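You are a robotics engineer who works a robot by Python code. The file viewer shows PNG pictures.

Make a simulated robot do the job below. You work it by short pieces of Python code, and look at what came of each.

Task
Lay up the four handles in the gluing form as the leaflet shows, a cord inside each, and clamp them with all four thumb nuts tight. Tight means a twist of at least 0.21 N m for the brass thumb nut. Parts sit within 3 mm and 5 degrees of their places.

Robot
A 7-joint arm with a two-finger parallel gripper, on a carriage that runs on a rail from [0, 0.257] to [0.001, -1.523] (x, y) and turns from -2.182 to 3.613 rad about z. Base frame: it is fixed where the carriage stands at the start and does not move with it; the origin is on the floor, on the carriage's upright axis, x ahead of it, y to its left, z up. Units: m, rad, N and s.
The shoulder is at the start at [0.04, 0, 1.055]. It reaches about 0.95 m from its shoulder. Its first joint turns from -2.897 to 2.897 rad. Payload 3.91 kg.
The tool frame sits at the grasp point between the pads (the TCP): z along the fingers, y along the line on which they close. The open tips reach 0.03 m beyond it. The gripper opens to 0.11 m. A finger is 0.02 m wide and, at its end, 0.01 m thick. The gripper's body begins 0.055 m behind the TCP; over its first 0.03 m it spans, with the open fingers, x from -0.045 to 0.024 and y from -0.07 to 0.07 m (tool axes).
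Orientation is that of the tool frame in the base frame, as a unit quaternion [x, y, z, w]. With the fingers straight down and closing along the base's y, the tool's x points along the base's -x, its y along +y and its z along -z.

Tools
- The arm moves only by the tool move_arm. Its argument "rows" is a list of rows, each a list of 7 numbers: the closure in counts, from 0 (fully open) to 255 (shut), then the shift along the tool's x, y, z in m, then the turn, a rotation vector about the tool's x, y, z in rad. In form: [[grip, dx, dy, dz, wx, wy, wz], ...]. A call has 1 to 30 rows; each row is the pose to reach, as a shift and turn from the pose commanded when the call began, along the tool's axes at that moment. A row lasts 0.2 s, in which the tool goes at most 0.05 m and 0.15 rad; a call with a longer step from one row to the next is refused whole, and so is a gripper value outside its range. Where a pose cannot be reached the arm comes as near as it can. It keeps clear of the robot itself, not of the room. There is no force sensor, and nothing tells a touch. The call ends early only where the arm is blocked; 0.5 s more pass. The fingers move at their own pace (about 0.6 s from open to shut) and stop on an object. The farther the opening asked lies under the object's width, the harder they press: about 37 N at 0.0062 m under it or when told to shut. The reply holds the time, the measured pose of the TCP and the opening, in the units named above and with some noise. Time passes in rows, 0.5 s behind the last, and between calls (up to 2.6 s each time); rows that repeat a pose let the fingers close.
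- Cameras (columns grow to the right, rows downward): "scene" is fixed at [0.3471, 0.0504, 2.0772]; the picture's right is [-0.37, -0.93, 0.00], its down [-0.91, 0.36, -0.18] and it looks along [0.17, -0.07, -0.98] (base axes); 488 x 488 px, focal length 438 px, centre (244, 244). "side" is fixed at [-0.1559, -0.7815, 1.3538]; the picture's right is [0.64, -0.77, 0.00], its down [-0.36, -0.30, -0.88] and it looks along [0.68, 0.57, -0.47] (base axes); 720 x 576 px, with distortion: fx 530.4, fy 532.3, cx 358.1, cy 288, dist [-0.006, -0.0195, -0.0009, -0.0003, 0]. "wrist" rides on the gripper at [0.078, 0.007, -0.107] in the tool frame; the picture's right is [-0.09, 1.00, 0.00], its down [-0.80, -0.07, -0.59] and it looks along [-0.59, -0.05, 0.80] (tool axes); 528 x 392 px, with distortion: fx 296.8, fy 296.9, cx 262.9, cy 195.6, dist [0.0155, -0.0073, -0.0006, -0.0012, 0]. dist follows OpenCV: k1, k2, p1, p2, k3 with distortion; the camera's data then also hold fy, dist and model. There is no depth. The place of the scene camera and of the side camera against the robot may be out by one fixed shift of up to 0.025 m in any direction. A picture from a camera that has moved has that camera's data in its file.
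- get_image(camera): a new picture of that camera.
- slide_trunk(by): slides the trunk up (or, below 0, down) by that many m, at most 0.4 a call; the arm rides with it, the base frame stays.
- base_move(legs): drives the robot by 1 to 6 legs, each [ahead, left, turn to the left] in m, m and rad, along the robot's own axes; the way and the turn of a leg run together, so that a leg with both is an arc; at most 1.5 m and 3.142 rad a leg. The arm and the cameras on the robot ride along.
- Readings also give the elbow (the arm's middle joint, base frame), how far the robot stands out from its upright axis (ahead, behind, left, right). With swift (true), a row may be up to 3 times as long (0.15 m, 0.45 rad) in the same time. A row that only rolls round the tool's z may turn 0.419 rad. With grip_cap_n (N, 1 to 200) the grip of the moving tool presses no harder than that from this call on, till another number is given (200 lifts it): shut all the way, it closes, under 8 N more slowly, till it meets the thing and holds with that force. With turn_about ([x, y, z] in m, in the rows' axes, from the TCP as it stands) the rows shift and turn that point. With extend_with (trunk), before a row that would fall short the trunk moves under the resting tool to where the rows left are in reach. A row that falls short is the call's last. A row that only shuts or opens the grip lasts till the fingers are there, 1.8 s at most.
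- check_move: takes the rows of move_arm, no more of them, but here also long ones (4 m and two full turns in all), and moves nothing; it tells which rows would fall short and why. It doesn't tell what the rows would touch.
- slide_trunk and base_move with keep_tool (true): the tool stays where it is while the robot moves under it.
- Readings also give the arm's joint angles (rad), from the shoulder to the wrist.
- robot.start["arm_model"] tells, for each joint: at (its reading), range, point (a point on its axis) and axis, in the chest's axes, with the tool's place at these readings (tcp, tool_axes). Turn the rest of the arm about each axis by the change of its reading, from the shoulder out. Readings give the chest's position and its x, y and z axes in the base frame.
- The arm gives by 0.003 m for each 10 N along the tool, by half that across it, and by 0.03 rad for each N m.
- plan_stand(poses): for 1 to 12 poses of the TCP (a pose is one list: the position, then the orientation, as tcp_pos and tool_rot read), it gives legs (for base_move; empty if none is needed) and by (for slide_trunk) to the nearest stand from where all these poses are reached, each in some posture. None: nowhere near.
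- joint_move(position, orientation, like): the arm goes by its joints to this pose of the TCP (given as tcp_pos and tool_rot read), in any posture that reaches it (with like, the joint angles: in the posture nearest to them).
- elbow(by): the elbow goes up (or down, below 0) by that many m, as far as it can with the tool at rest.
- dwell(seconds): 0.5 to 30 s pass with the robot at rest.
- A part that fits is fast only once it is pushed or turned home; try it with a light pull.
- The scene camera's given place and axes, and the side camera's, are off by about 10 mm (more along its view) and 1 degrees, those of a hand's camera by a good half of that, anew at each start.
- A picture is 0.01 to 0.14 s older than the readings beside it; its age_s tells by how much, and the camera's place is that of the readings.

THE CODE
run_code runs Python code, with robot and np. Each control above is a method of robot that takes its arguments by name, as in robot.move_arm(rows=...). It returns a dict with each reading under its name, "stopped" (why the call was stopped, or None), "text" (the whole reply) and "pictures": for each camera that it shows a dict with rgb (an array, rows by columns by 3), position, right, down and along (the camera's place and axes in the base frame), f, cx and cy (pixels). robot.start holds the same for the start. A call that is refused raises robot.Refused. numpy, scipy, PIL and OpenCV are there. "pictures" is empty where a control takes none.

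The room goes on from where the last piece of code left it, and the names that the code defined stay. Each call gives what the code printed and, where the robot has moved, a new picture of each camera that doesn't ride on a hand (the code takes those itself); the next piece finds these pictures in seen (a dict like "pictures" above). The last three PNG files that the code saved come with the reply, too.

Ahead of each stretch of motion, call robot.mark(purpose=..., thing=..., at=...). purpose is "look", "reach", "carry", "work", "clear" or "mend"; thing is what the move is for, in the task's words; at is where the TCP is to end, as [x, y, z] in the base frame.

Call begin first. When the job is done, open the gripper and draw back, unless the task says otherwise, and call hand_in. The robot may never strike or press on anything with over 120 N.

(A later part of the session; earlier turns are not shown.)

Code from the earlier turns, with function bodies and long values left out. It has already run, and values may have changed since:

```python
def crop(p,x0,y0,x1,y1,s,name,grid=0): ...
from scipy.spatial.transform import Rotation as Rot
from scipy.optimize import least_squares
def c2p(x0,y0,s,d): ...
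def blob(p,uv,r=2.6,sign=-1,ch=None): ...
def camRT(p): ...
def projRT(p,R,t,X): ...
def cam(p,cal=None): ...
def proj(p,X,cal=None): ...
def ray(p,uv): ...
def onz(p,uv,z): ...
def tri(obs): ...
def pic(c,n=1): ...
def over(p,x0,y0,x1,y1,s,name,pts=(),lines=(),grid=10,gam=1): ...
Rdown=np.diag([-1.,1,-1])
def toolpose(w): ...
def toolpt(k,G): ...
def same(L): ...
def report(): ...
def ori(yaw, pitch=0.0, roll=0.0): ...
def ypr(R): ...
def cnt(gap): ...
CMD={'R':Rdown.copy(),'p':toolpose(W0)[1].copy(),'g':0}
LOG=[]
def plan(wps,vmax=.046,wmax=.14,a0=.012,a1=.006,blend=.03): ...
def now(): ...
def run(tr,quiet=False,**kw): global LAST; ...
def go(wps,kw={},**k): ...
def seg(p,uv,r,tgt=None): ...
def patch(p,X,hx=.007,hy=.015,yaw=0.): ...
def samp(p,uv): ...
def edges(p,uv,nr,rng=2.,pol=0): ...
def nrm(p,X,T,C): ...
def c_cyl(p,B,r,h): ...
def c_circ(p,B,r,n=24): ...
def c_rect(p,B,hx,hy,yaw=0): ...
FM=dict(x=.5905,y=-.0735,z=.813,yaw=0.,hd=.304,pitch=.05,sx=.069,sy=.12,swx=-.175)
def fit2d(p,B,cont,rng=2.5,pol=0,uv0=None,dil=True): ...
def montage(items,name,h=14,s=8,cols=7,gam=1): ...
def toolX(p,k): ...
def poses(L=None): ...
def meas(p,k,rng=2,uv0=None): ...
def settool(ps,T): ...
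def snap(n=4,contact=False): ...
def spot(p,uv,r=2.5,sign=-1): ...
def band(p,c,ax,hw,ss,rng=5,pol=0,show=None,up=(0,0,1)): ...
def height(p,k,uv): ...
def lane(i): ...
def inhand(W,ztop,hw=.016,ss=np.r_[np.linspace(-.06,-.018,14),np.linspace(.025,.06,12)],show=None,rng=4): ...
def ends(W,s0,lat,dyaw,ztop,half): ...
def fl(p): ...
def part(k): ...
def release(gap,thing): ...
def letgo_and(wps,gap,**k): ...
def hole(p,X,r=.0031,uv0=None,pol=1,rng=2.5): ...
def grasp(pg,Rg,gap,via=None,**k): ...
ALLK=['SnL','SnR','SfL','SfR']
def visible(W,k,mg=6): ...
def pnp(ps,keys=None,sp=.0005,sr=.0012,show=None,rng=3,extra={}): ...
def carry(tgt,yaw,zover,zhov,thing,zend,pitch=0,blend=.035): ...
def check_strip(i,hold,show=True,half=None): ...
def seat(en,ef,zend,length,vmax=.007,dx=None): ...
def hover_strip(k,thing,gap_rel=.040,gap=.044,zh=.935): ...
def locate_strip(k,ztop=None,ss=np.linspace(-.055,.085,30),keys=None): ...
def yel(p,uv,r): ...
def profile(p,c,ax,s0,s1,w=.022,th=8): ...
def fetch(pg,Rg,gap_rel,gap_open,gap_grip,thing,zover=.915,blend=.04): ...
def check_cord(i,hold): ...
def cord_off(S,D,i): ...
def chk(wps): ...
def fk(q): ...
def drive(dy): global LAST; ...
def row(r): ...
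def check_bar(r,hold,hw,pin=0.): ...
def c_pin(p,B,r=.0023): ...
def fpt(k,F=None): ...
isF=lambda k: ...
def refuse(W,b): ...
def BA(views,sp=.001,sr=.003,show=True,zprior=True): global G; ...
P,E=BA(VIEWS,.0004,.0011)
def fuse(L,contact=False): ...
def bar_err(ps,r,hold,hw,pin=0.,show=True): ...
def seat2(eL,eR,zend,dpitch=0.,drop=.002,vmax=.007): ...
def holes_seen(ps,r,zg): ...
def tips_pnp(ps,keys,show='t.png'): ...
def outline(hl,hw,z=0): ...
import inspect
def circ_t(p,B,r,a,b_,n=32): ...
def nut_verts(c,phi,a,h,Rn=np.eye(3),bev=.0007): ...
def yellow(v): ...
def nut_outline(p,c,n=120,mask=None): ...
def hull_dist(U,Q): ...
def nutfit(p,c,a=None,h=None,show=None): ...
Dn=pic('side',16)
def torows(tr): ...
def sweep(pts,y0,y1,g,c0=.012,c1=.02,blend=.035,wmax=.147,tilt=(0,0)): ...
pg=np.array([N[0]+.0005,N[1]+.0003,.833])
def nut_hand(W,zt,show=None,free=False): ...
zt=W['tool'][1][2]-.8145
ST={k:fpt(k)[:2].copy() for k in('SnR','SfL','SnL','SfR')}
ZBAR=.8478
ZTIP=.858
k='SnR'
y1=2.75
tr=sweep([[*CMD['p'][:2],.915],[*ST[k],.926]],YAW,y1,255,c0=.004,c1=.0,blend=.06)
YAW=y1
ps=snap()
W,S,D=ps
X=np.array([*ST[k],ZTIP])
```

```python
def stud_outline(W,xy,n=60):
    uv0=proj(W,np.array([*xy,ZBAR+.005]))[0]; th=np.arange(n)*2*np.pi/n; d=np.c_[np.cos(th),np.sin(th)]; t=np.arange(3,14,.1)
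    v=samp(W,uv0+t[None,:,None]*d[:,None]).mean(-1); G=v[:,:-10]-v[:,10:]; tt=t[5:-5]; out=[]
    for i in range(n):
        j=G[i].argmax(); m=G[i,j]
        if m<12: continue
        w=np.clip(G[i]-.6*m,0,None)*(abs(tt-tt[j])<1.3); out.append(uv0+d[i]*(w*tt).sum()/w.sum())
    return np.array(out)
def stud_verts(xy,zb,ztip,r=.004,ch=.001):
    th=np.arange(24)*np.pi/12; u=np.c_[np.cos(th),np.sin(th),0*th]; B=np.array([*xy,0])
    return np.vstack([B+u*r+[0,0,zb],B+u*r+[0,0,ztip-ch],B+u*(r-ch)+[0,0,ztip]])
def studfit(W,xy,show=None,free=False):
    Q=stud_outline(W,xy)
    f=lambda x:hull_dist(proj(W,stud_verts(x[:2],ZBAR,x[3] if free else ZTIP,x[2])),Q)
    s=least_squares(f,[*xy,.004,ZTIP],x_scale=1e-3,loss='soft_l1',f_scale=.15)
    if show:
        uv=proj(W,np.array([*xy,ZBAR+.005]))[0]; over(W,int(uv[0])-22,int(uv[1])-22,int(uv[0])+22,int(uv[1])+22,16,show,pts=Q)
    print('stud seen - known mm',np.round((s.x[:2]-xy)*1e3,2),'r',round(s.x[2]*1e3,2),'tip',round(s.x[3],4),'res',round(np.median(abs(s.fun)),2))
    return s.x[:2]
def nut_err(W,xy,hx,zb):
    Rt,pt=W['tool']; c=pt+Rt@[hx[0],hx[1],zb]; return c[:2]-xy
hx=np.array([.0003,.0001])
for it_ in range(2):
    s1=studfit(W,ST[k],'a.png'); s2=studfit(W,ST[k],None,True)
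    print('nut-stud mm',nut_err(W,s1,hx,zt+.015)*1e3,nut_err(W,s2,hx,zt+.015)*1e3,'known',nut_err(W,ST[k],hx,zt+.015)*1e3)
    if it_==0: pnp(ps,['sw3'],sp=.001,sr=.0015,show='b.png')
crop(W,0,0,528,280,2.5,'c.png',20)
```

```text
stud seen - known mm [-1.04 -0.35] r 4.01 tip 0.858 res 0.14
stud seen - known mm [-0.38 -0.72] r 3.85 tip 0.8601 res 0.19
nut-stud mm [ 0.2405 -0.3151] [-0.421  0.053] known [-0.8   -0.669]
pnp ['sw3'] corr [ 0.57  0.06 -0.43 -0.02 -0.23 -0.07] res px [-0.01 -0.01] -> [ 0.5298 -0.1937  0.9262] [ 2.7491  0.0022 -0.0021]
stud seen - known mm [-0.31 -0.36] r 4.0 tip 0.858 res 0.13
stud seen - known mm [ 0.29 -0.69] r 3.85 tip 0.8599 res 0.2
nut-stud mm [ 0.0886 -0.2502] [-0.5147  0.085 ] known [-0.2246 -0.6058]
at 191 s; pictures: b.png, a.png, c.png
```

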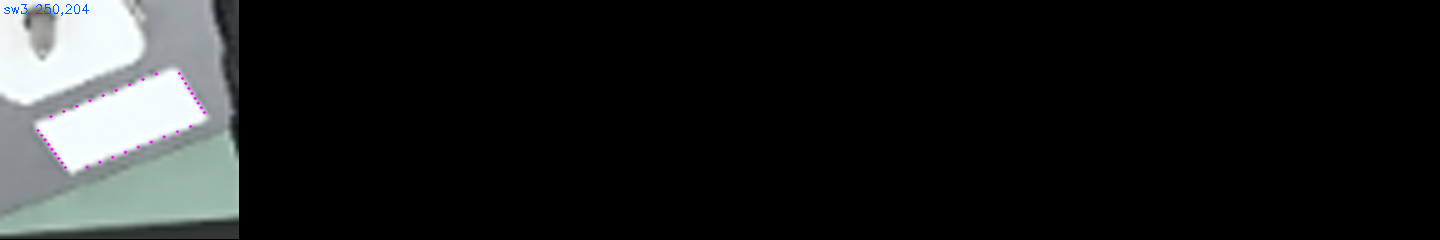

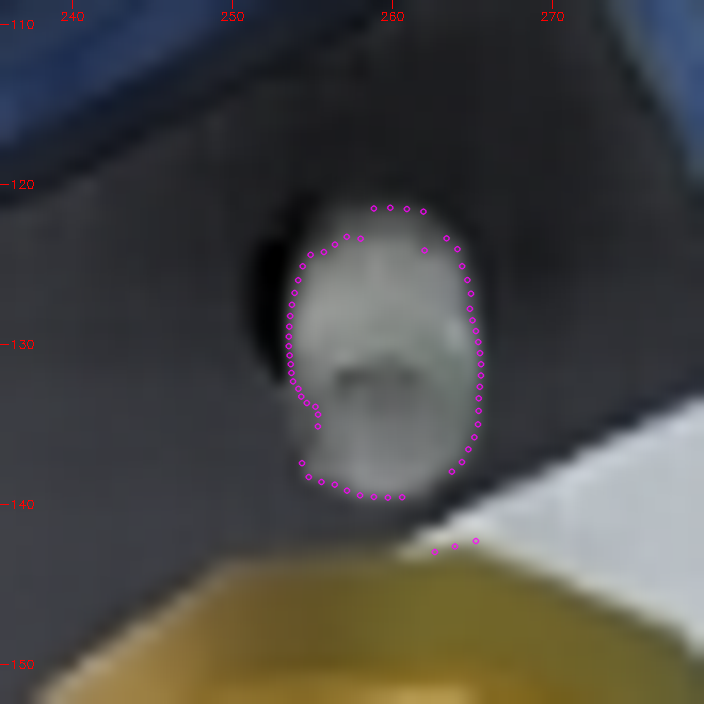

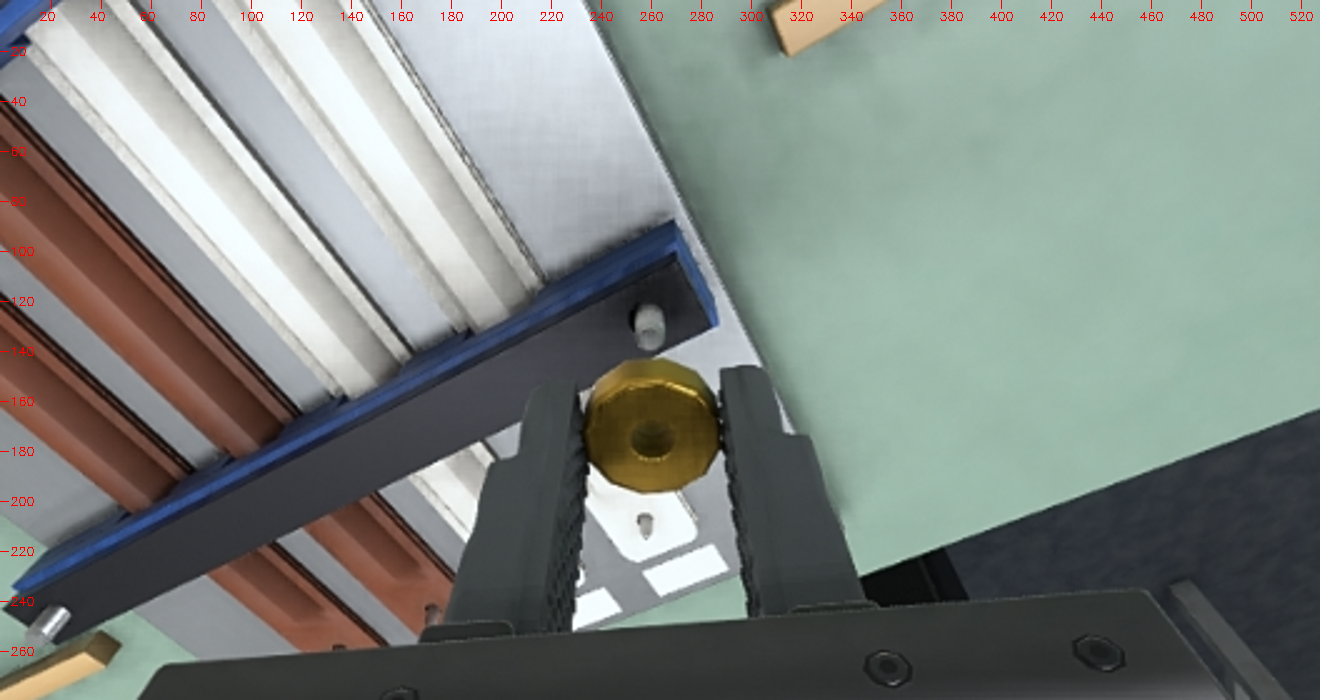

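```python
Wh=W
zp=FM['z']
print('plate right edge',profile(W,np.array([.57,-.225,zp]),[1,0,0],-.0,.035,.02))
print('plate near edge',profile(W,np.array([.40,-.15,zp]),[0,1,0],-.008,.008,.02))
print('bar n',profile(W,np.array([.5302,-.14,ZBAR]),[0,1,0],-.02,.02,.025))
print('bar n far',profile(W,np.array([.5302,-.04,ZBAR]),[0,1,0],-.02,.02,.025))
print('bar end',profile(W,np.array([.5302,-.2032,ZBAR]),[1,0,0],-.006,.006,.012,th=5))
print('strip3',profile(W,np.array([.58,lane(3)[1],zp+.004]),[1,0,0],-.02,.02,.025))
print([ (k_,fpt(k_)) for k_ in ALLK])
```

```text
plate right edge [(10.0, -18), (12.65, 86), (13.65, -14)]
plate near edge [(-5.95, -54), (-2.9, -8), (-1.25, 17)]
bar n [(-21.85, -25), (-16.25, 17), (-14.1, -32), (-12.35, -11), (-11.35, 35), (9.95, 61), (11.25, -8), (19.0, -19)]
bar n far [(-19.35, 11), (-16.95, 27), (-14.2, -40), (-11.45, 17), (9.8, 29)]
bar end [(-11.05, -15), (-8.8, -74), (-7.25, -11), (-5.0, -40), (-4.05, 8), (6.65, 27), (9.65, -7)]
strip3 [(-18.7, -75), (-17.85, 68), (-17.0, -52), (-16.15, 104), (-15.1, -12), (-11.4, -51), (-10.2, 13), (-1.95, 29), (9.05, -44), (11.25, 24), (15.9, -9)]
[('SnL', array([0.5301, 0.0469, 0.8146])), ('SnR', array([ 0.5303, -0.1932,  0.8146])), ('SfL', array([0.6702, 0.0469, 0.8146])), ('SfR', array([ 0.6704, -0.1931,  0.8146]))]
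at 191 s; pictures: none, as the robot has not moved
```

```python
BARX={'n':.5309,'f':.6703}
def model_pts(tc):
    X=[];T=[];G=[]
    def seg(A,B,n_out,ztop,zbot,grp,step=.004):
        A=np.array(A,float);B=np.array(B,float); L=np.linalg.norm(B-A); t=(B-A)/L
        for s in np.arange(step/2,L,step):
            q=A+t*s; facing=np.dot(n_out,tc[:2]-q)>0
            z=zbot if facing else ztop
            if z is None: continue
            X.append([*q,z]);T.append([*t,0]);G.append(grp)
    cx,cy,zp=FM['x'],FM['y'],FM['z']
    for sg in(-1,1):
        seg([cx-.185,cy+sg*.1393],[cx+.185,cy+sg*.1393],[0,sg],zp,None,0)
        seg([cx+sg*.1943,cy-.13],[cx+sg*.1943,cy+.13],[sg,0],zp,None,1)
        for r in 'nf':
            seg([BARX[r]+sg*.0107,cy-.132],[BARX[r]+sg*.0107,cy+.132],[sg,0],ZBAR,None,2 if r=='n' else 3)
        for i in range(4):
            y=lane(i)[1]+sg*.016; seg([cx-.15,y],[cx+.15,y],[0,sg],zp+.004,None,4+i)
    for i in range(4):
        B=fpt(f'sw{i}')
        for sg in(-1,1):
            seg([B[0]+sg*.008,B[1]-.013],[B[0]+sg*.008,B[1]+.013],[sg,0],zp,zp,8,.003); seg([B[0]-.006,B[1]+sg*.016],[B[0]+.006,B[1]+sg*.016],[0,sg],zp,zp,8,.003)
    X=np.array(X);T=np.array(T);G=np.array(G); ok=np.ones(len(X),bool)
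    for f in np.linspace(0,1,12):
        z=zp+.002+f*(ZBAR+.002-zp); low=X[:,2]<z-.0005; Q=X+(tc-X)*((z-X[:,2])/(tc[2]-X[:,2]))[:,None]
        for r in 'nf': ok&=~(low&(G!=2)&(G!=3)&(abs(Q[:,0]-BARX[r])<.019)&(abs(Q[:,1]-cy)<.14))
    for z in(ZBAR+.003,ZBAR+.009,ZBAR+.016):
        Q=X+(tc-X)*((z-X[:,2])/(tc[2]-X[:,2]))[:,None]
        for k_ in NUTON: ok&=np.linalg.norm(Q[:,:2]-ST[k_],axis=1)>.018
    return X[ok],T[ok],G[ok]
NUTON=[]
def free_px(uv,gap):
    u,v=uv.T; hw=(gap/2+.012)/.158*297
    hand=(v>136)&(abs(u-259-(v-150)*.09)<hw+8+(v-150)*.3)
    return (u>5)&(u<522)&(v>5)&(v<262-.078*u)&~hand
def track(ps,show=None,sp=.0015,sr=.003,quiet=False):
    W=ps[0]; Rt,pt=W['tool']; Rc,tc=cam(W); X,T,G=model_pts(tc); gap=LAST['finger_gap']
    front=(X-tc)@Rc[:,2]>.03; X,T,G=X[front],T[front],G[front]
    m=free_px(proj(W,X),gap)&(np.linalg.norm(((X-tc)@Rc)[:,:2],axis=1)<1.2*((X-tc)@Rc)[:,2]); X,T,G=X[m],T[m],G[m]; x=np.zeros(6)
    def pr(x,Y):
        dR=Rot.from_rotvec(x[3:]).as_matrix(); return projRT(W,dR@Rc,dR@(tc-pt)+pt+x[:3],Y)
    for r in(3,1.5,1.2):
        uv=pr(x,X); d=pr(x,X+T*1e-4)-uv; n=np.c_[d[:,1],-d[:,0]]; n/=np.linalg.norm(n,axis=1)[:,None]
        off,ok,mg=edges(W,uv,n,r,0); ok&=mg>14; U=uv+off[:,None]*n
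        s=least_squares(lambda x:np.r_[(((pr(x,X)-U)*n).sum(1)/.6)[ok],x[:3]/sp,x[3:]/sr],x,x_scale=1e-3,loss='soft_l1',f_scale=.5); x=s.x
    sig=np.sqrt(np.diag(np.linalg.inv(s.jac.T@s.jac)))
    settool(ps,(Rot.from_rotvec(x[3:]).as_matrix()@Rt,pt+x[:3]))
    if not quiet: print('track n',ok.sum(),'corr',np.round(x*1e3,2),'sig',np.round(sig*1e3,2),'res',round(np.median(abs(s.fun[:-6]))*.6,2),'->',np.round(W['tool'][1],5),ypr(W['tool'][0]))
    if show: over(W,0,0,528,280,2.5,show,pts=U[ok],grid=20)
track(ps,'a.png')
s1=studfit(W,ST[k]); s2=studfit(W,ST[k],None,True)
print('nut-stud mm',nut_err(W,s1,hx,zt+.015)*1e3,nut_err(W,s2,hx,zt+.015)*1e3,'known',nut_err(W,ST[k],hx,zt+.015)*1e3)
```

```text
track n 144 corr [-0.41  0.08 -1.05  2.11 -1.22  1.41] sig [0.67 0.29 1.16 3.51 2.43 1.73] res 0.09 -> [ 0.5294 -0.1936  0.9251] [ 2.7505  0.0018 -0.0045]
stud seen - known mm [-0.2  -0.35] r 3.99 tip 0.858 res 0.13
stud seen - known mm [ 0.51 -0.75] r 3.82 tip 0.8602 res 0.23
nut-stud mm [-0.3993 -0.0986] [-1.1038  0.2982] known [-0.5947 -0.4532]
at 191 s; pictures: a.png
```

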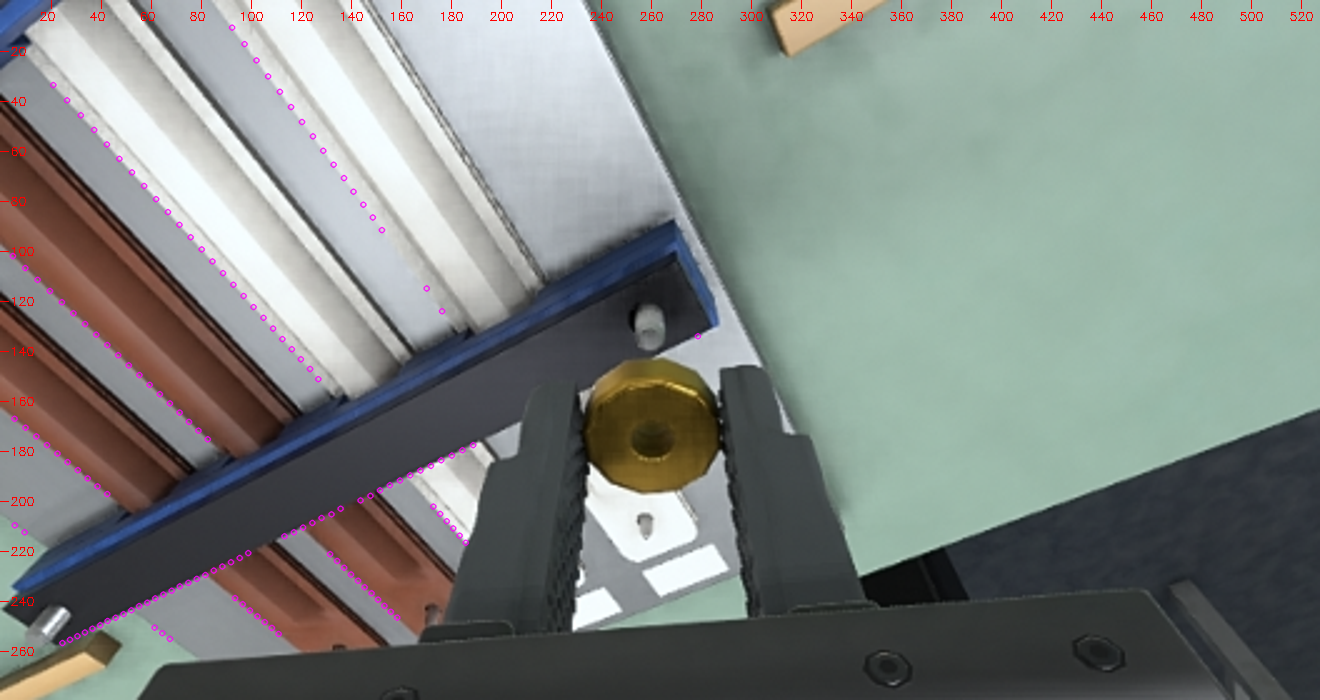

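```python
def free_px(uv,gap):
    u,v=uv.T; hw=(gap/2+.012)/.158*297
    hand=(v>136)&(abs(u-259-(v-150)*.09)<hw+8+(v-150)*.3)
    mid=(v>203)&(abs(u-261-(v-175)*.05)<gap/2/.158*297-3)
    return (u>5)&(u<522)&(v>5)&(v<262-.078*u)&(~hand|mid)
src=inspect.getsource(model_pts).replace("[0,sg],zp,None,0)","[0,sg],zp,zp,0)").replace("[sg,0],zp,None,1)","[sg,0],zp,zp,1)")
exec(src)
settool(ps,fuse(LOG[-1])); track(ps)
s1=studfit(W,ST[k]); e=nut_err(W,s1,hx,zt+.015); print('nut-stud',e*1e3,'known',nut_err(W,ST[k],hx,zt+.015)*1e3)
e=np.array([-.0002,-.0002])
xy=CMD['p'][:2]-e; R=CMD['R']
tr=[(np.array([*xy,z]),R,255) for z in(.920,.909,.900,.894,.8905,.888,.8865)]
run(tr)
ps=snap(contact=True); W,S,D=ps; poses(); track(ps,'a.png')
nut_hand(W,zt,'c.png',True); crop(D,310,250,420,340,8,'b.png',20)
```

```text
track n 198 corr [ 0.4   0.14 -0.89  0.26 -0.12  1.37] sig [0.28 0.15 0.29 1.31 1.37 1.01] res 0.11 -> [ 0.5297 -0.1936  0.9257] [ 2.7505  0.0024 -0.0023]
stud seen - known mm [-0.31 -0.35] r 3.99 tip 0.858 res 0.13
nut-stud [-0.0925 -0.1653] known [-0.3978 -0.5152]
t 192.2 at [ 0.5307 -0.1919  0.8862] ypr [ 2.7521  0.0013 -0.0019] | err mm [ 0.25  1.04 -0.29] mrad [2.2 0.5 2.1] gap 0.0296 q [0.51, 0.689, 0.679, 1.901, -0.606, 0.771, -2.239]
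cmd [ 0.5305 -0.193   0.8865] [ 2.75 -0.    0.  ] 
 cam [ 0.5307 -0.1919  0.8862] [ 2.7521  0.0013 -0.0019] 
 fk  [ 0.5298 -0.1953  0.8876] [ 2.7486  0.0038 -0.0011] 
 rd  [ 0.5301 -0.1942  0.8875] [ 2.7511  0.0043 -0.0012]
track n 92 corr [ 0.59  0.47  0.1  -1.96 -1.01  1.71] sig [0.44 0.19 0.47 2.54 3.06 2.21] res 0.11 -> [ 0.5307 -0.1938  0.8874] [2.7516 0.0018 0.0002]
nut in hand xy mm [-0.2  -0.05] flat 0.031 a,h [13.78 11.63] res 0.15 | hole [-0.02  0.04] -0.28976196352400374
at 192 s; pictures: scene, side, a.png, c.png, b.png
```

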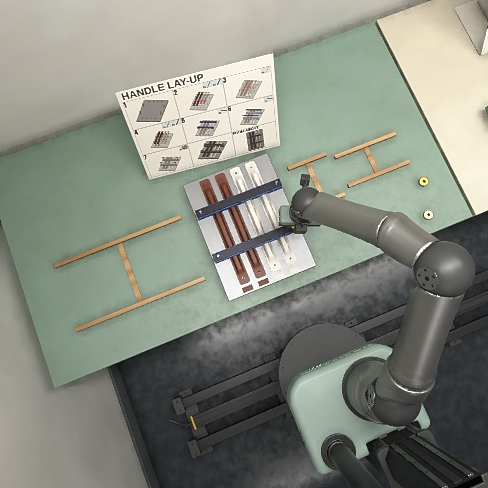

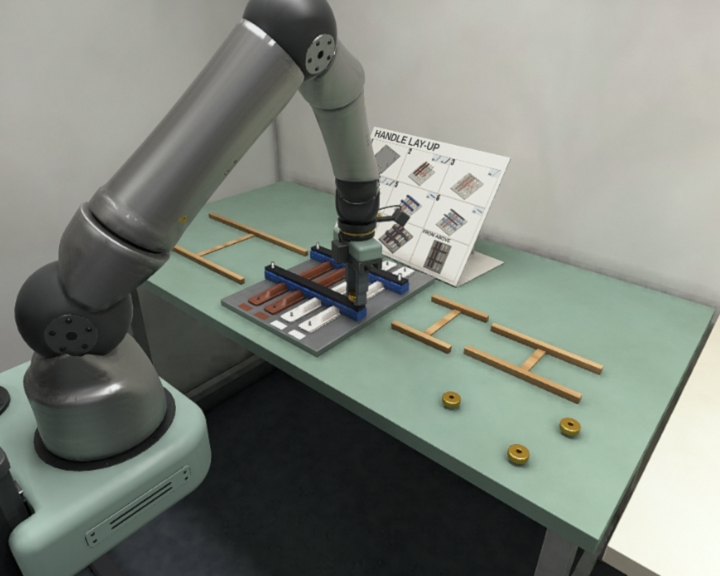

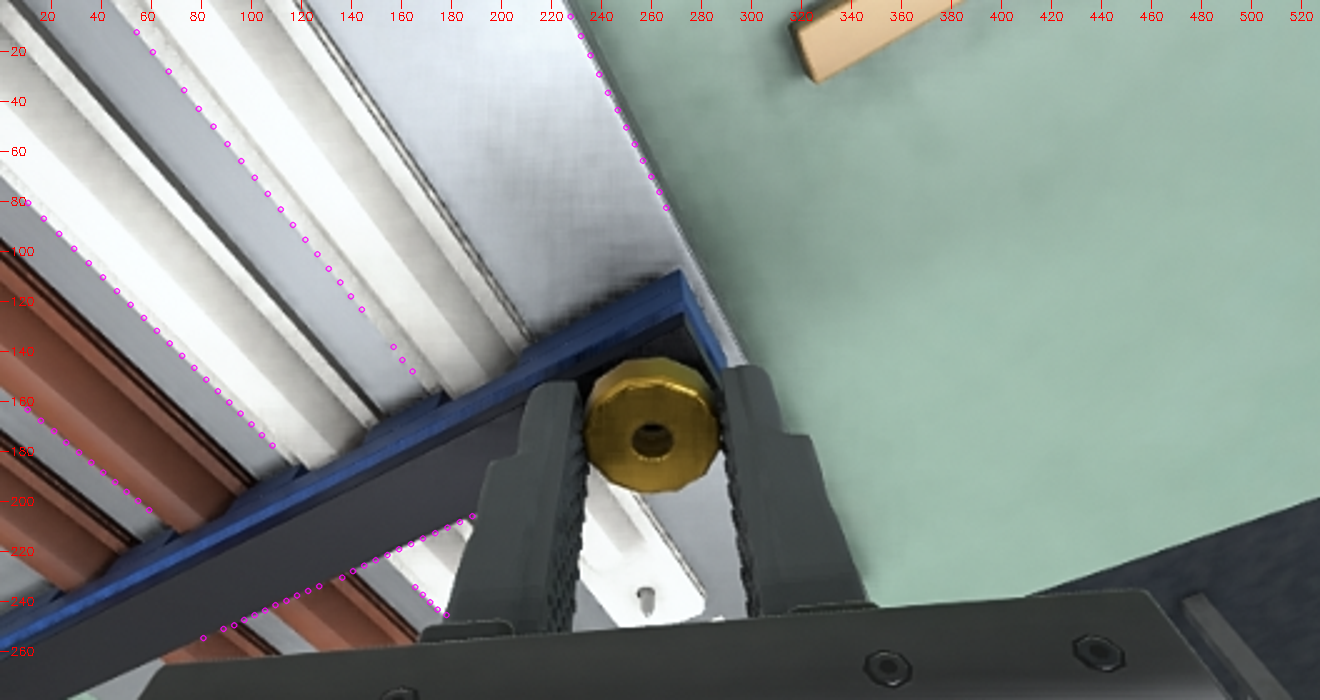

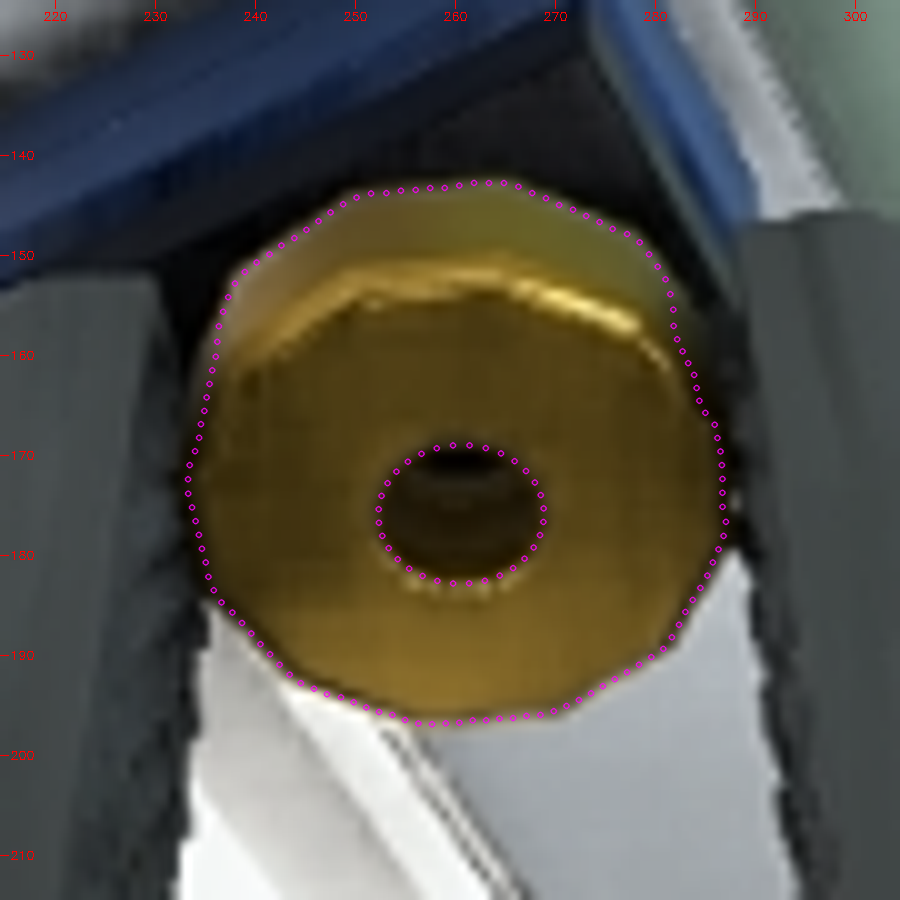

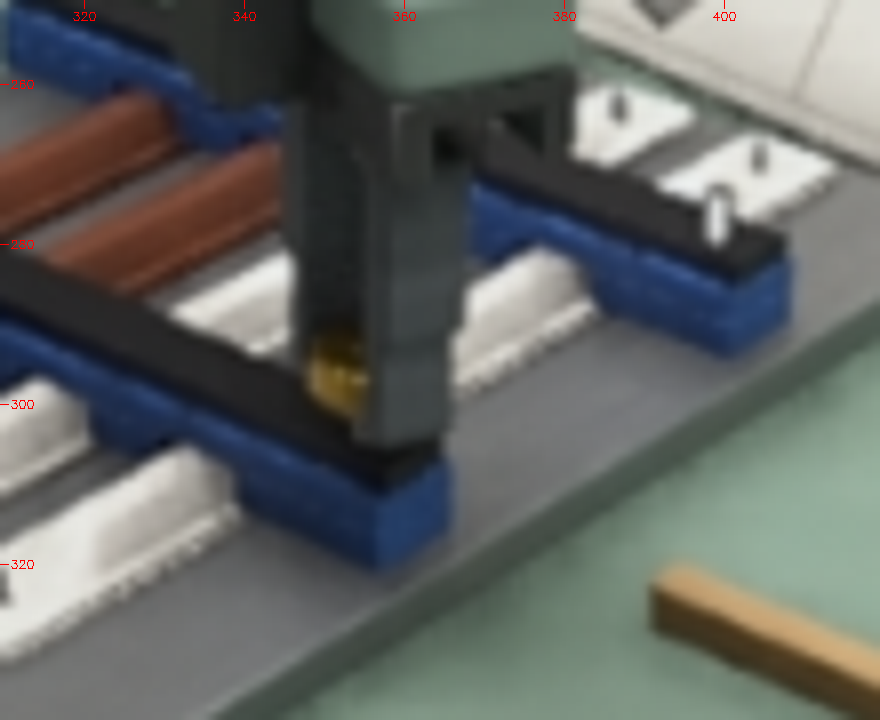

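```python
W_a=W
run([(np.array([*xy,z]),R,255) for z in(.885,.8835)])
ps=snap(contact=True); W,S,D=ps; poses(); track(ps,'a.png')
nut_hand(W,zt,'c.png',True)
```

```text
t 192.8 at [ 0.529  -0.1923  0.8833] ypr [ 2.7515  0.0014 -0.0011] | err mm [-1.47  0.71 -0.19] mrad [1.5 0.9 1.5] gap 0.0296 q [0.506, 0.693, 0.674, 1.901, -0.609, 0.766, -2.236]
cmd [ 0.5305 -0.193   0.8835] [ 2.75 -0.    0.  ] 
 cam [ 0.529  -0.1923  0.8833] [ 2.7515  0.0014 -0.0011] 
 fk  [ 0.53   -0.1952  0.8851] [ 2.7479  0.0034 -0.001 ] 
 rd  [ 0.5302 -0.1936  0.8852] [ 2.7511  0.0043 -0.0012]
track n 93 corr [ 0.43  0.41  0.29 -1.97 -1.66  1.76] sig [0.49 0.19 0.49 2.55 3.67 2.41] res 0.13 -> [ 0.5303 -0.1937  0.8851] [2.7511 0.001  0.0001]
nut in hand xy mm [-0.26 -0.03] flat 0.023 a,h [13.76 11.75] res 0.15 | hole [0.04 0.05] -0.21875207172058367
at 193 s; pictures: scene, side, a.png, c.png
```

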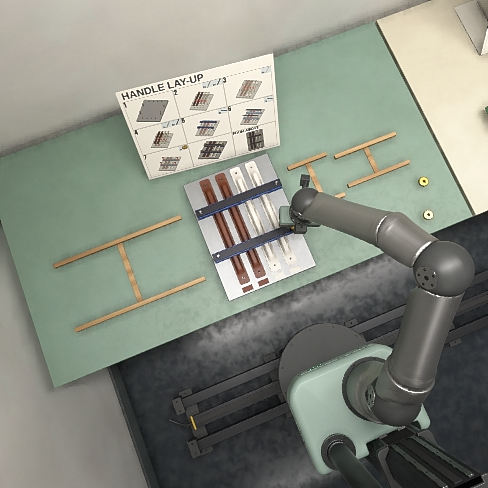

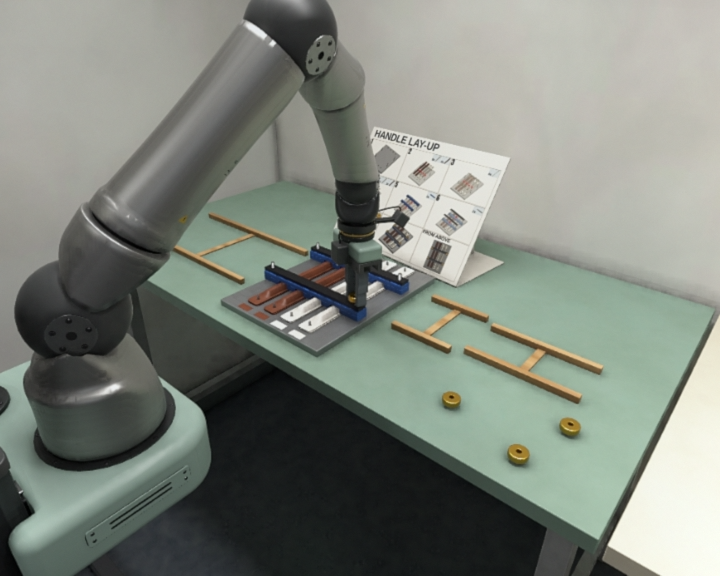

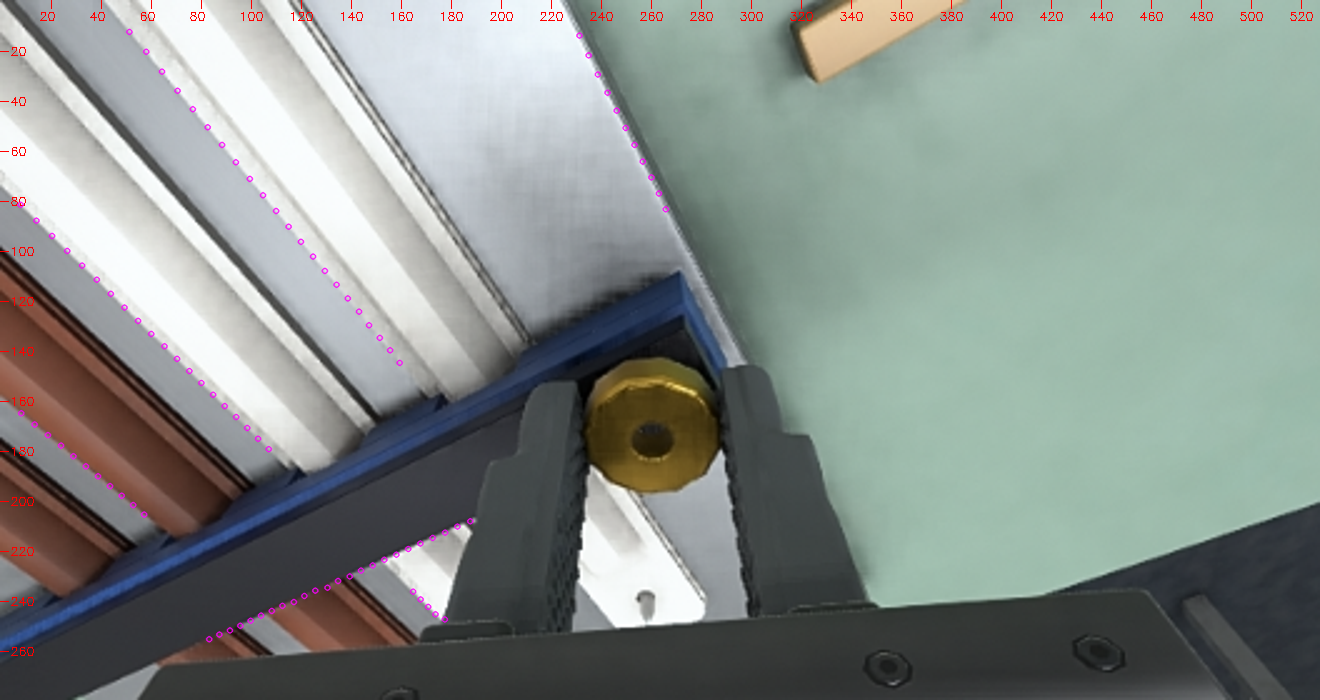

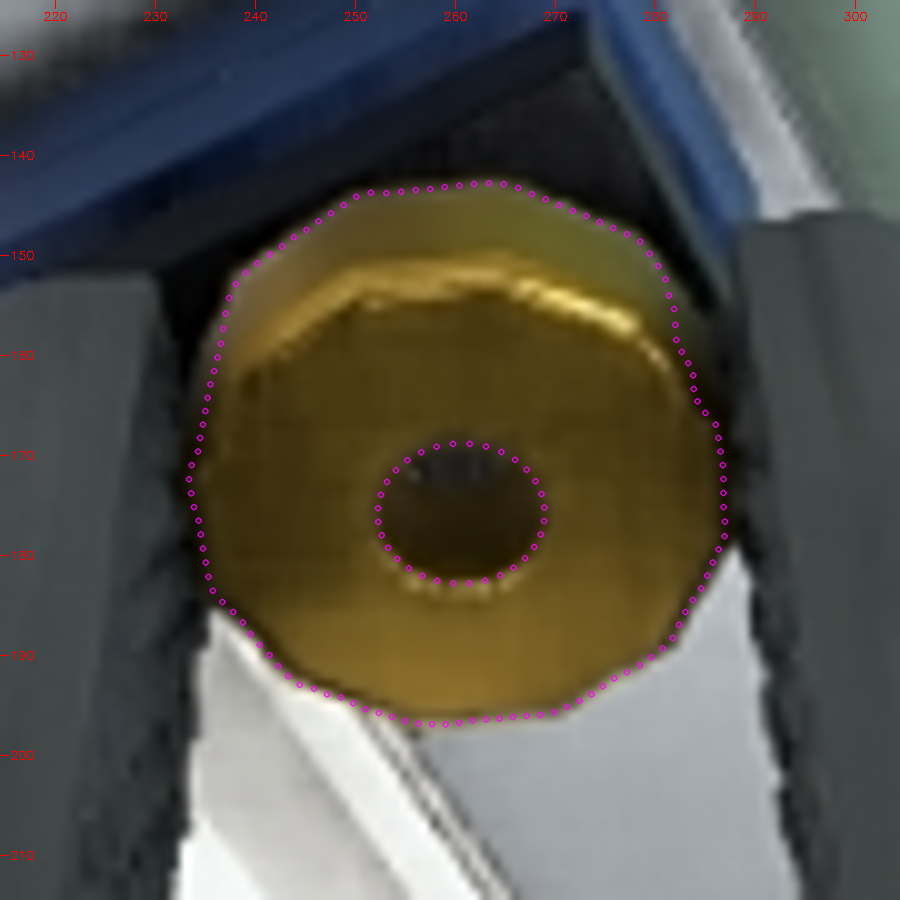

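```python
W_b=W
robot.mark(purpose='work',thing='first brass thumb nut',at=[*fl(ST[k]),.881])
run([(np.array([*xy,.8817]),R,255)])
ps=snap(contact=True); W,S,D=ps; poses(); track(ps)
nut_hand(W,zt,'c.png',True)
```

```text
t 193.0 at [ 0.529  -0.1922  0.8834] ypr [ 2.7515  0.0006 -0.0015] | err mm [-1.48  0.72  1.66] mrad [1.6 0.  1.5] gap 0.0296 q [0.506, 0.693, 0.674, 1.901, -0.609, 0.764, -2.236]
cmd [ 0.5305 -0.193   0.8817] [ 2.75 -0.    0.  ] 
 cam [ 0.529  -0.1922  0.8834] [ 2.7515  0.0006 -0.0015] 
 fk  [ 0.5304 -0.195   0.8851] [ 2.7479  0.0022 -0.0026] 
 rd  [ 0.5302 -0.1936  0.8852] [ 2.7511  0.0024 -0.0016]
track n 92 corr [ 0.16  0.3   0.26 -2.3  -1.15  1.62] sig [0.44 0.19 0.48 2.61 3.16 2.25] res 0.14 -> [ 0.5302 -0.1937  0.885 ] [ 2.751  -0.     -0.0004]
nut in hand xy mm [-0.23 -0.04] flat 0.027 a,h [13.78 11.62] res 0.15 | hole [0.05 0.03] -0.22485823416675685
at 193 s; pictures: scene, side, c.png
```

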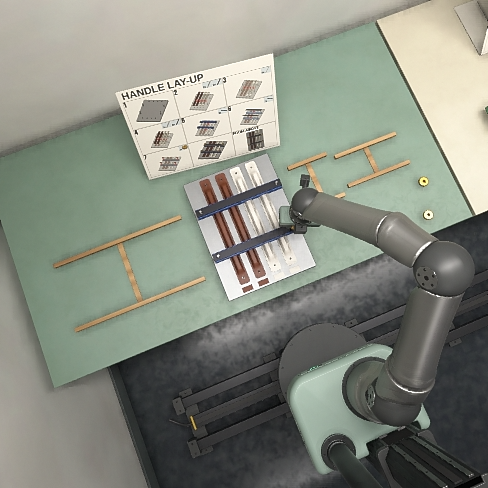

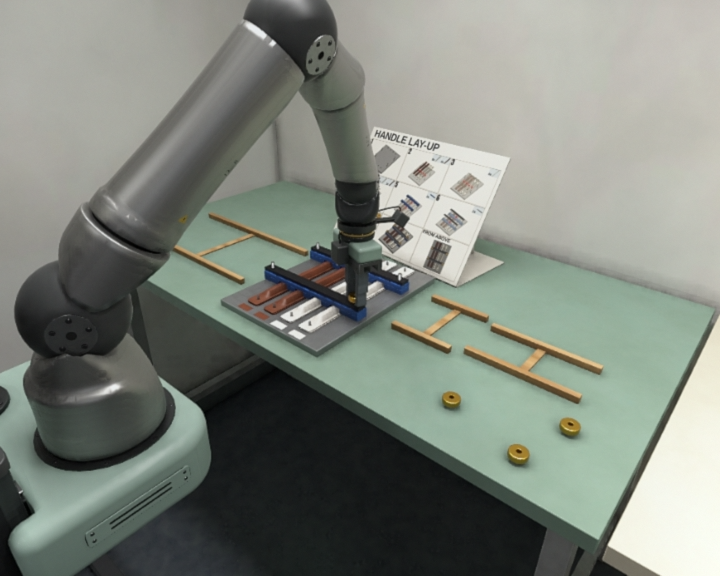

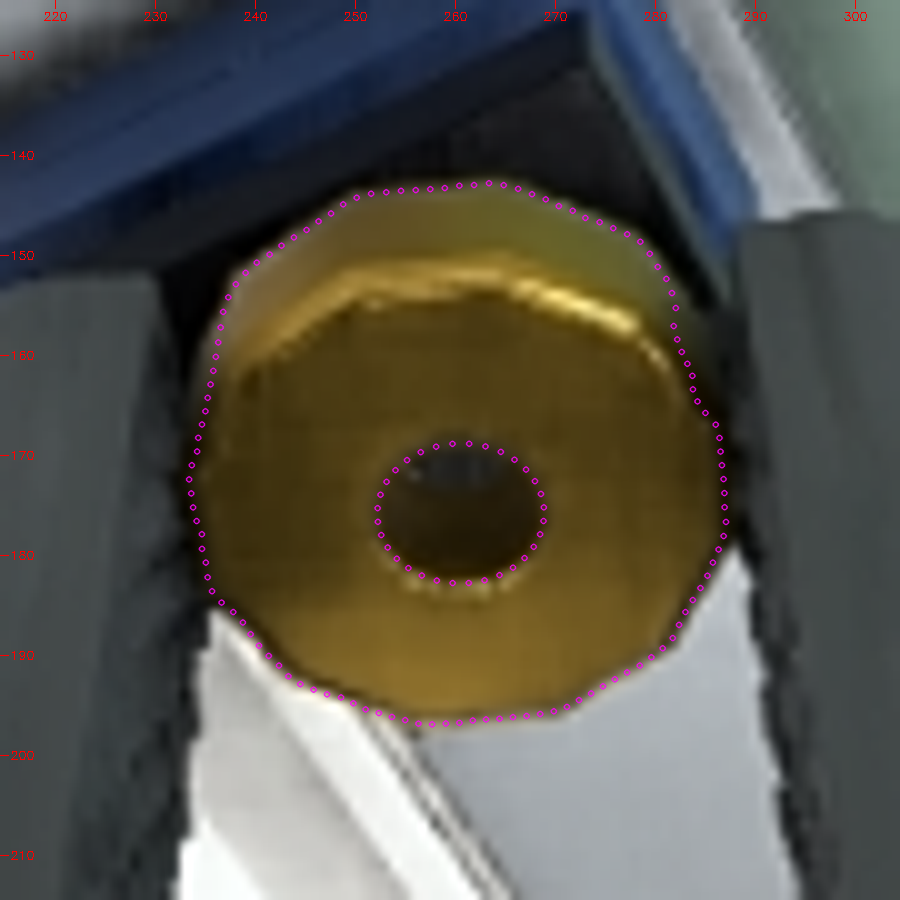

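```python
def roll_rows(d,g,step=.41):
    n=max(1,int(np.ceil(abs(d)/step+ (0.9 if abs(d)>1 else 0))))
    w=np.ones(n)
    if n>2: w[0]=w[-1]=.55
    if abs(d)*w.max()/w.sum()>.418: w=np.r_[w[:1],1,w[1:]]
    return [(CMD['p'].copy(),CMD['R']@Rot.from_rotvec([0,0,-d*a]).as_matrix(),g) for a in np.cumsum(w)/w.sum()]
def purify(rows):
    return [[r[0]]+[0. if abs(x)<1e-9 else x for x in r[1:]] for r in rows]
_torows=torows
def torows(tr): return purify(_torows(tr))
def lag():
    L=LOG[-1]; Rf,pf=fk(L[4]['joint angles']); Rr=Rot.from_quat(L[4]['tool_rot']).as_matrix()
    f=lambda R:Rot.from_matrix(R@L[1].T).as_rotvec()[2]*1e3
    print('yaw lag mrad cam,fk,rd',np.round([f(L[3]),f(Rf),f(Rr)],1),'trk',round(f(W['tool'][0]),1),'| z cmd',round(L[0][2],4),'cam,fk,rd,trk',np.round([L[2][2],pf[2],L[4]['tcp_pos'][2],W['tool'][1][2]],4),'gap',L[4]['finger_gap'])
lag()
NUTON=['SnR']; TURN=0
d=-11*np.pi/6; tr=roll_rows(d,255); print(np.round([r[6] for r in torows(tr)],2))
run(tr); YAW+=d; TURN-=d
ps=snap(contact=True); W,S,D=ps; track(ps,'a.png'); lag()
nut_hand(W,zt,'c.png',True); crop(D,310,250,420,340,8,'b.png',20)
```

```text
yaw lag mrad cam,fk,rd [ 1.5 -2.1  1.1] trk 1.0 | z cmd 0.8817 cam,fk,rd,trk [0.8834 0.8851 0.8852 0.885 ] gap 0.0296
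[0.22 0.63 1.04 1.45 1.86 2.27 2.68 3.08 3.49 3.9  4.31 4.72 5.13 5.53 5.76]
t 196.4 at [ 0.5298 -0.1922  0.8825] ypr [-3.0102  0.0007 -0.0041] | err mm [-0.65  0.76  0.79] mrad [ 4.   1.3 -0.6] gap 0.0296 q [-0.572, 0.717, -0.73, 1.902, 0.674, 0.787, 2.48]
track n 154 corr [ 0.44  0.24 -0.15 -0.12  1.04  4.16] sig [0.19 0.15 0.25 1.7  1.26 0.86] res 0.15 -> [ 0.5302 -0.1939  0.8833] [-3.0094  0.002  -0.0043]
yaw lag mrad cam,fk,rd [-0.6 -6.  -1.9] trk 0.2 | z cmd 0.8817 cam,fk,rd,trk [0.8825 0.8839 0.8835 0.8833] gap 0.0296
nut in hand xy mm [-0.84  0.07] flat 0.065 a,h [13.6  12.67] res 0.22 | hole [-0.35 -0.03] -0.2227967010080784
at 196 s; pictures: scene, side, a.png, c.png, b.png
```

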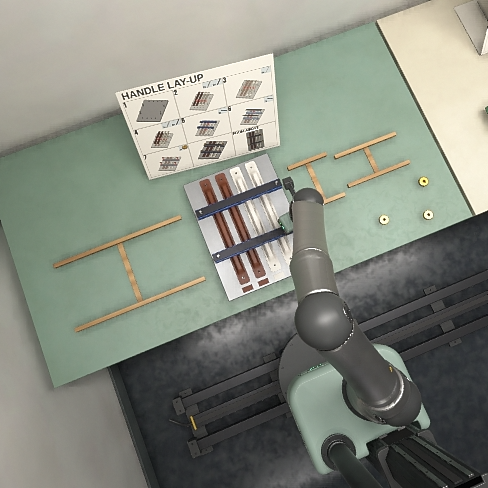

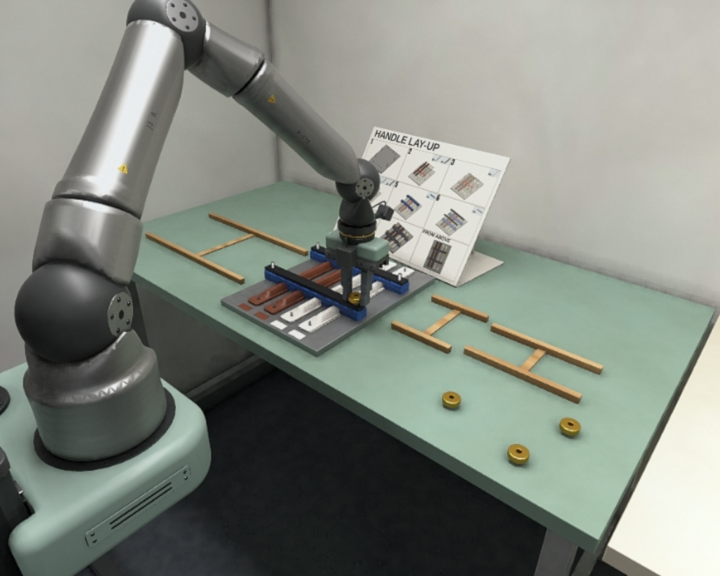

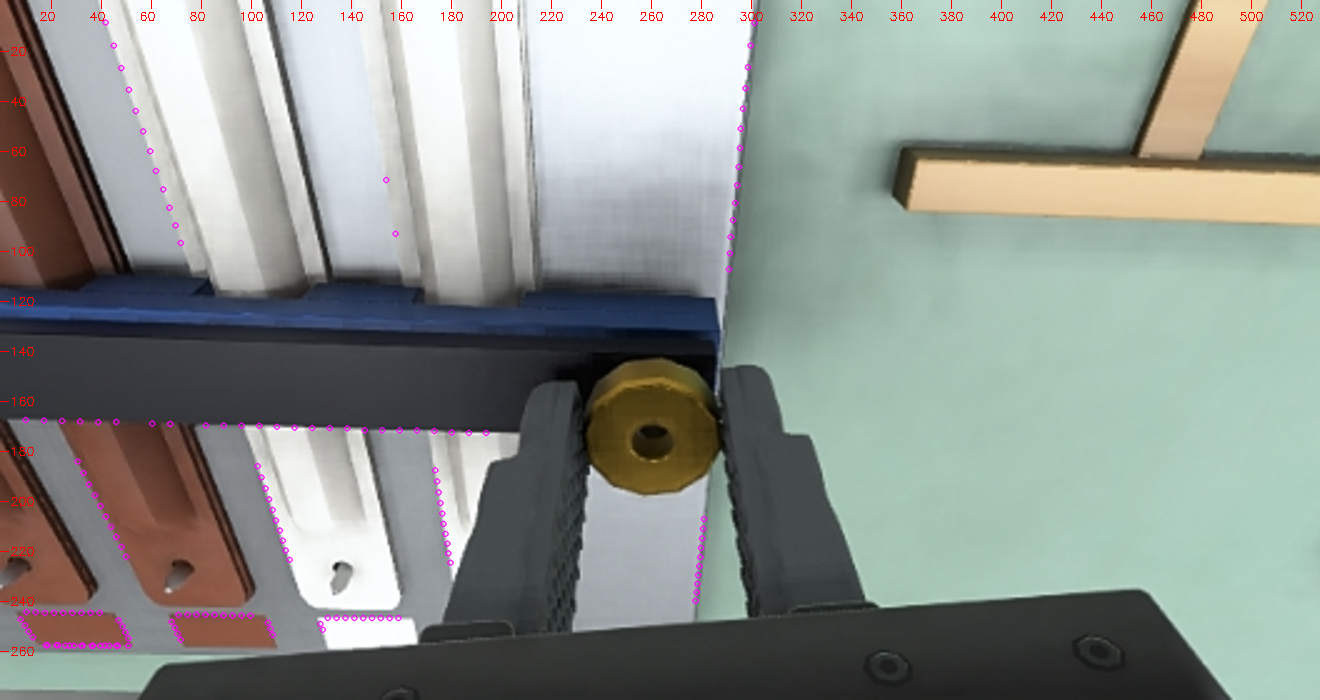

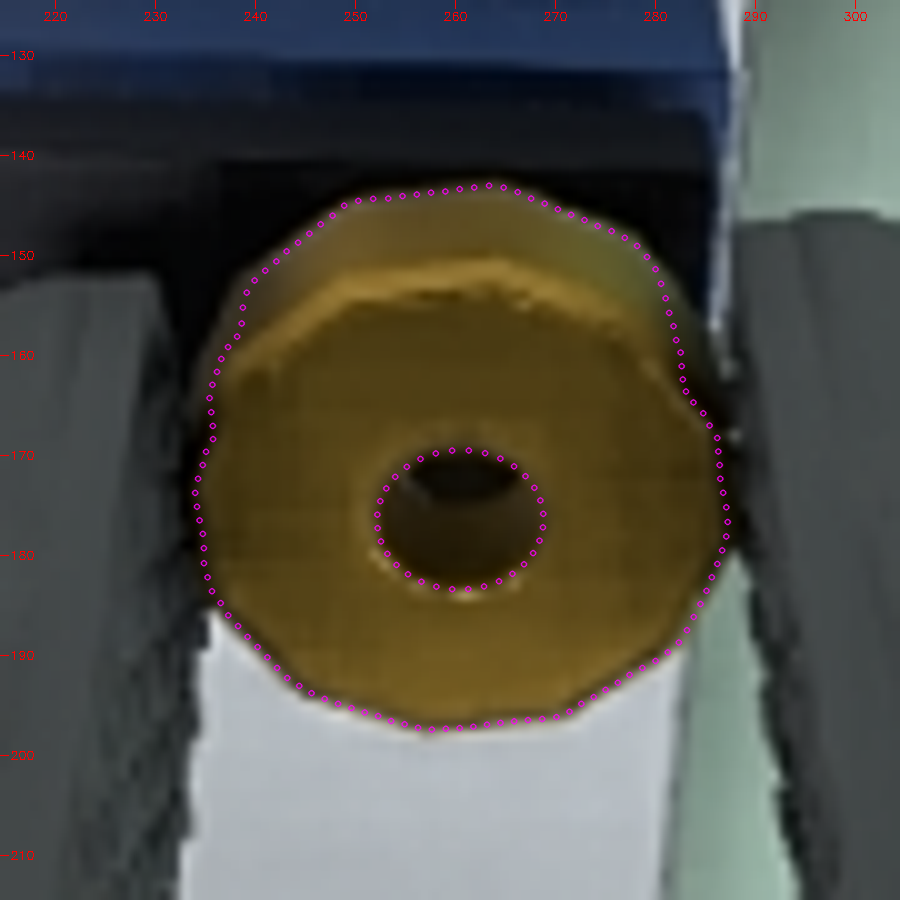

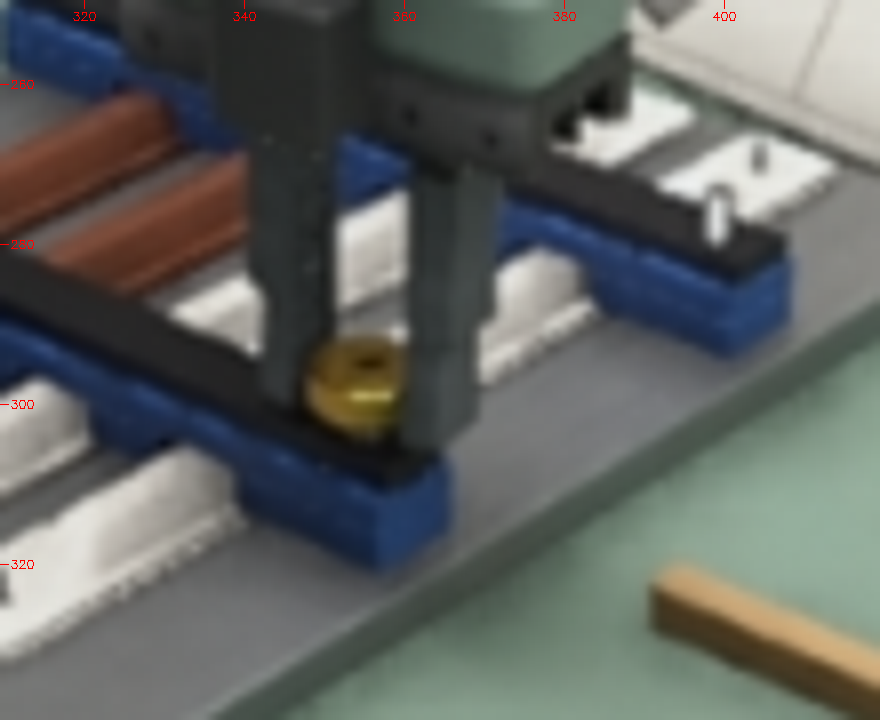

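```python
W_c=W
def prof_x(W,zt,x0=-.02,x1=.028,w=.0012):
    Rt,pt=W['tool']; t=np.arange(x0,x1,.00005); ss=np.linspace(-w,w,7)
    X=pt+(Rt@np.stack(np.broadcast_arrays(t[:,None],ss[None,:],zt),-1).reshape(-1,3).T).T
    v=samp(W,proj(W,X).reshape(len(t),len(ss),2)).mean(1); return t,v
def nut_edges(W,zt=.0181):
    t,v=prof_x(W,zt); out={}
    yl=np.log(v[:,0]+8)-np.log(v[:,2]+8); lum=np.log(v.sum(1)+15)
    def ed(sig,a,b,sg):
        g=sg*(sig[10:]-sig[:-10]); tt=t[5:-5]; m=(tt>a)&(tt<b); gm=np.where(m,g,-9); j=gm.argmax(); w=np.clip(g-.6*g[j],0,None)*(abs(tt-tt[j])<.0008); return (w*tt).sum()/w.sum()
    far=ed(v[:,0]-v[:,2],-.018,-.011,1); near=ed(v[:,0]-v[:,2],.016,.025,-1); hn=ed(v[:,0],.002,.007,1)
    tip=ed(v[:,0]-v[:,2],-.0035,hn-.001,-1)
    print('far',round(far*1e3,2),'near',round(near*1e3,2),'hole near rim',round(hn*1e3,2),'stud tip',round(tip*1e3,2),'tip-far',round((tip-far)*1e3,2),'rim-tip',round((hn-tip)*1e3,2))
    return far,near,hn,tip
for w_ in(W_a,W_b,W_c): nut_edges(w_)
montage([(w_,'',np.array([260,176])) for w_ in(Wh,W_a,W_b,W_c)],'m.png',h=13,s=13,cols=4,gam=.55)
```

```text
far -13.38 near 18.95 hole near rim 4.1 stud tip -3.82 tip-far 9.55 rim-tip 7.93
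far -13.36 near 18.91 hole near rim 4.14 stud tip -3.81 tip-far 9.55 rim-tip 7.95
far -13.75 near 18.66 hole near rim 3.93 stud tip -3.92 tip-far 9.83 rim-tip 7.85
at 196 s; pictures: m.png
```

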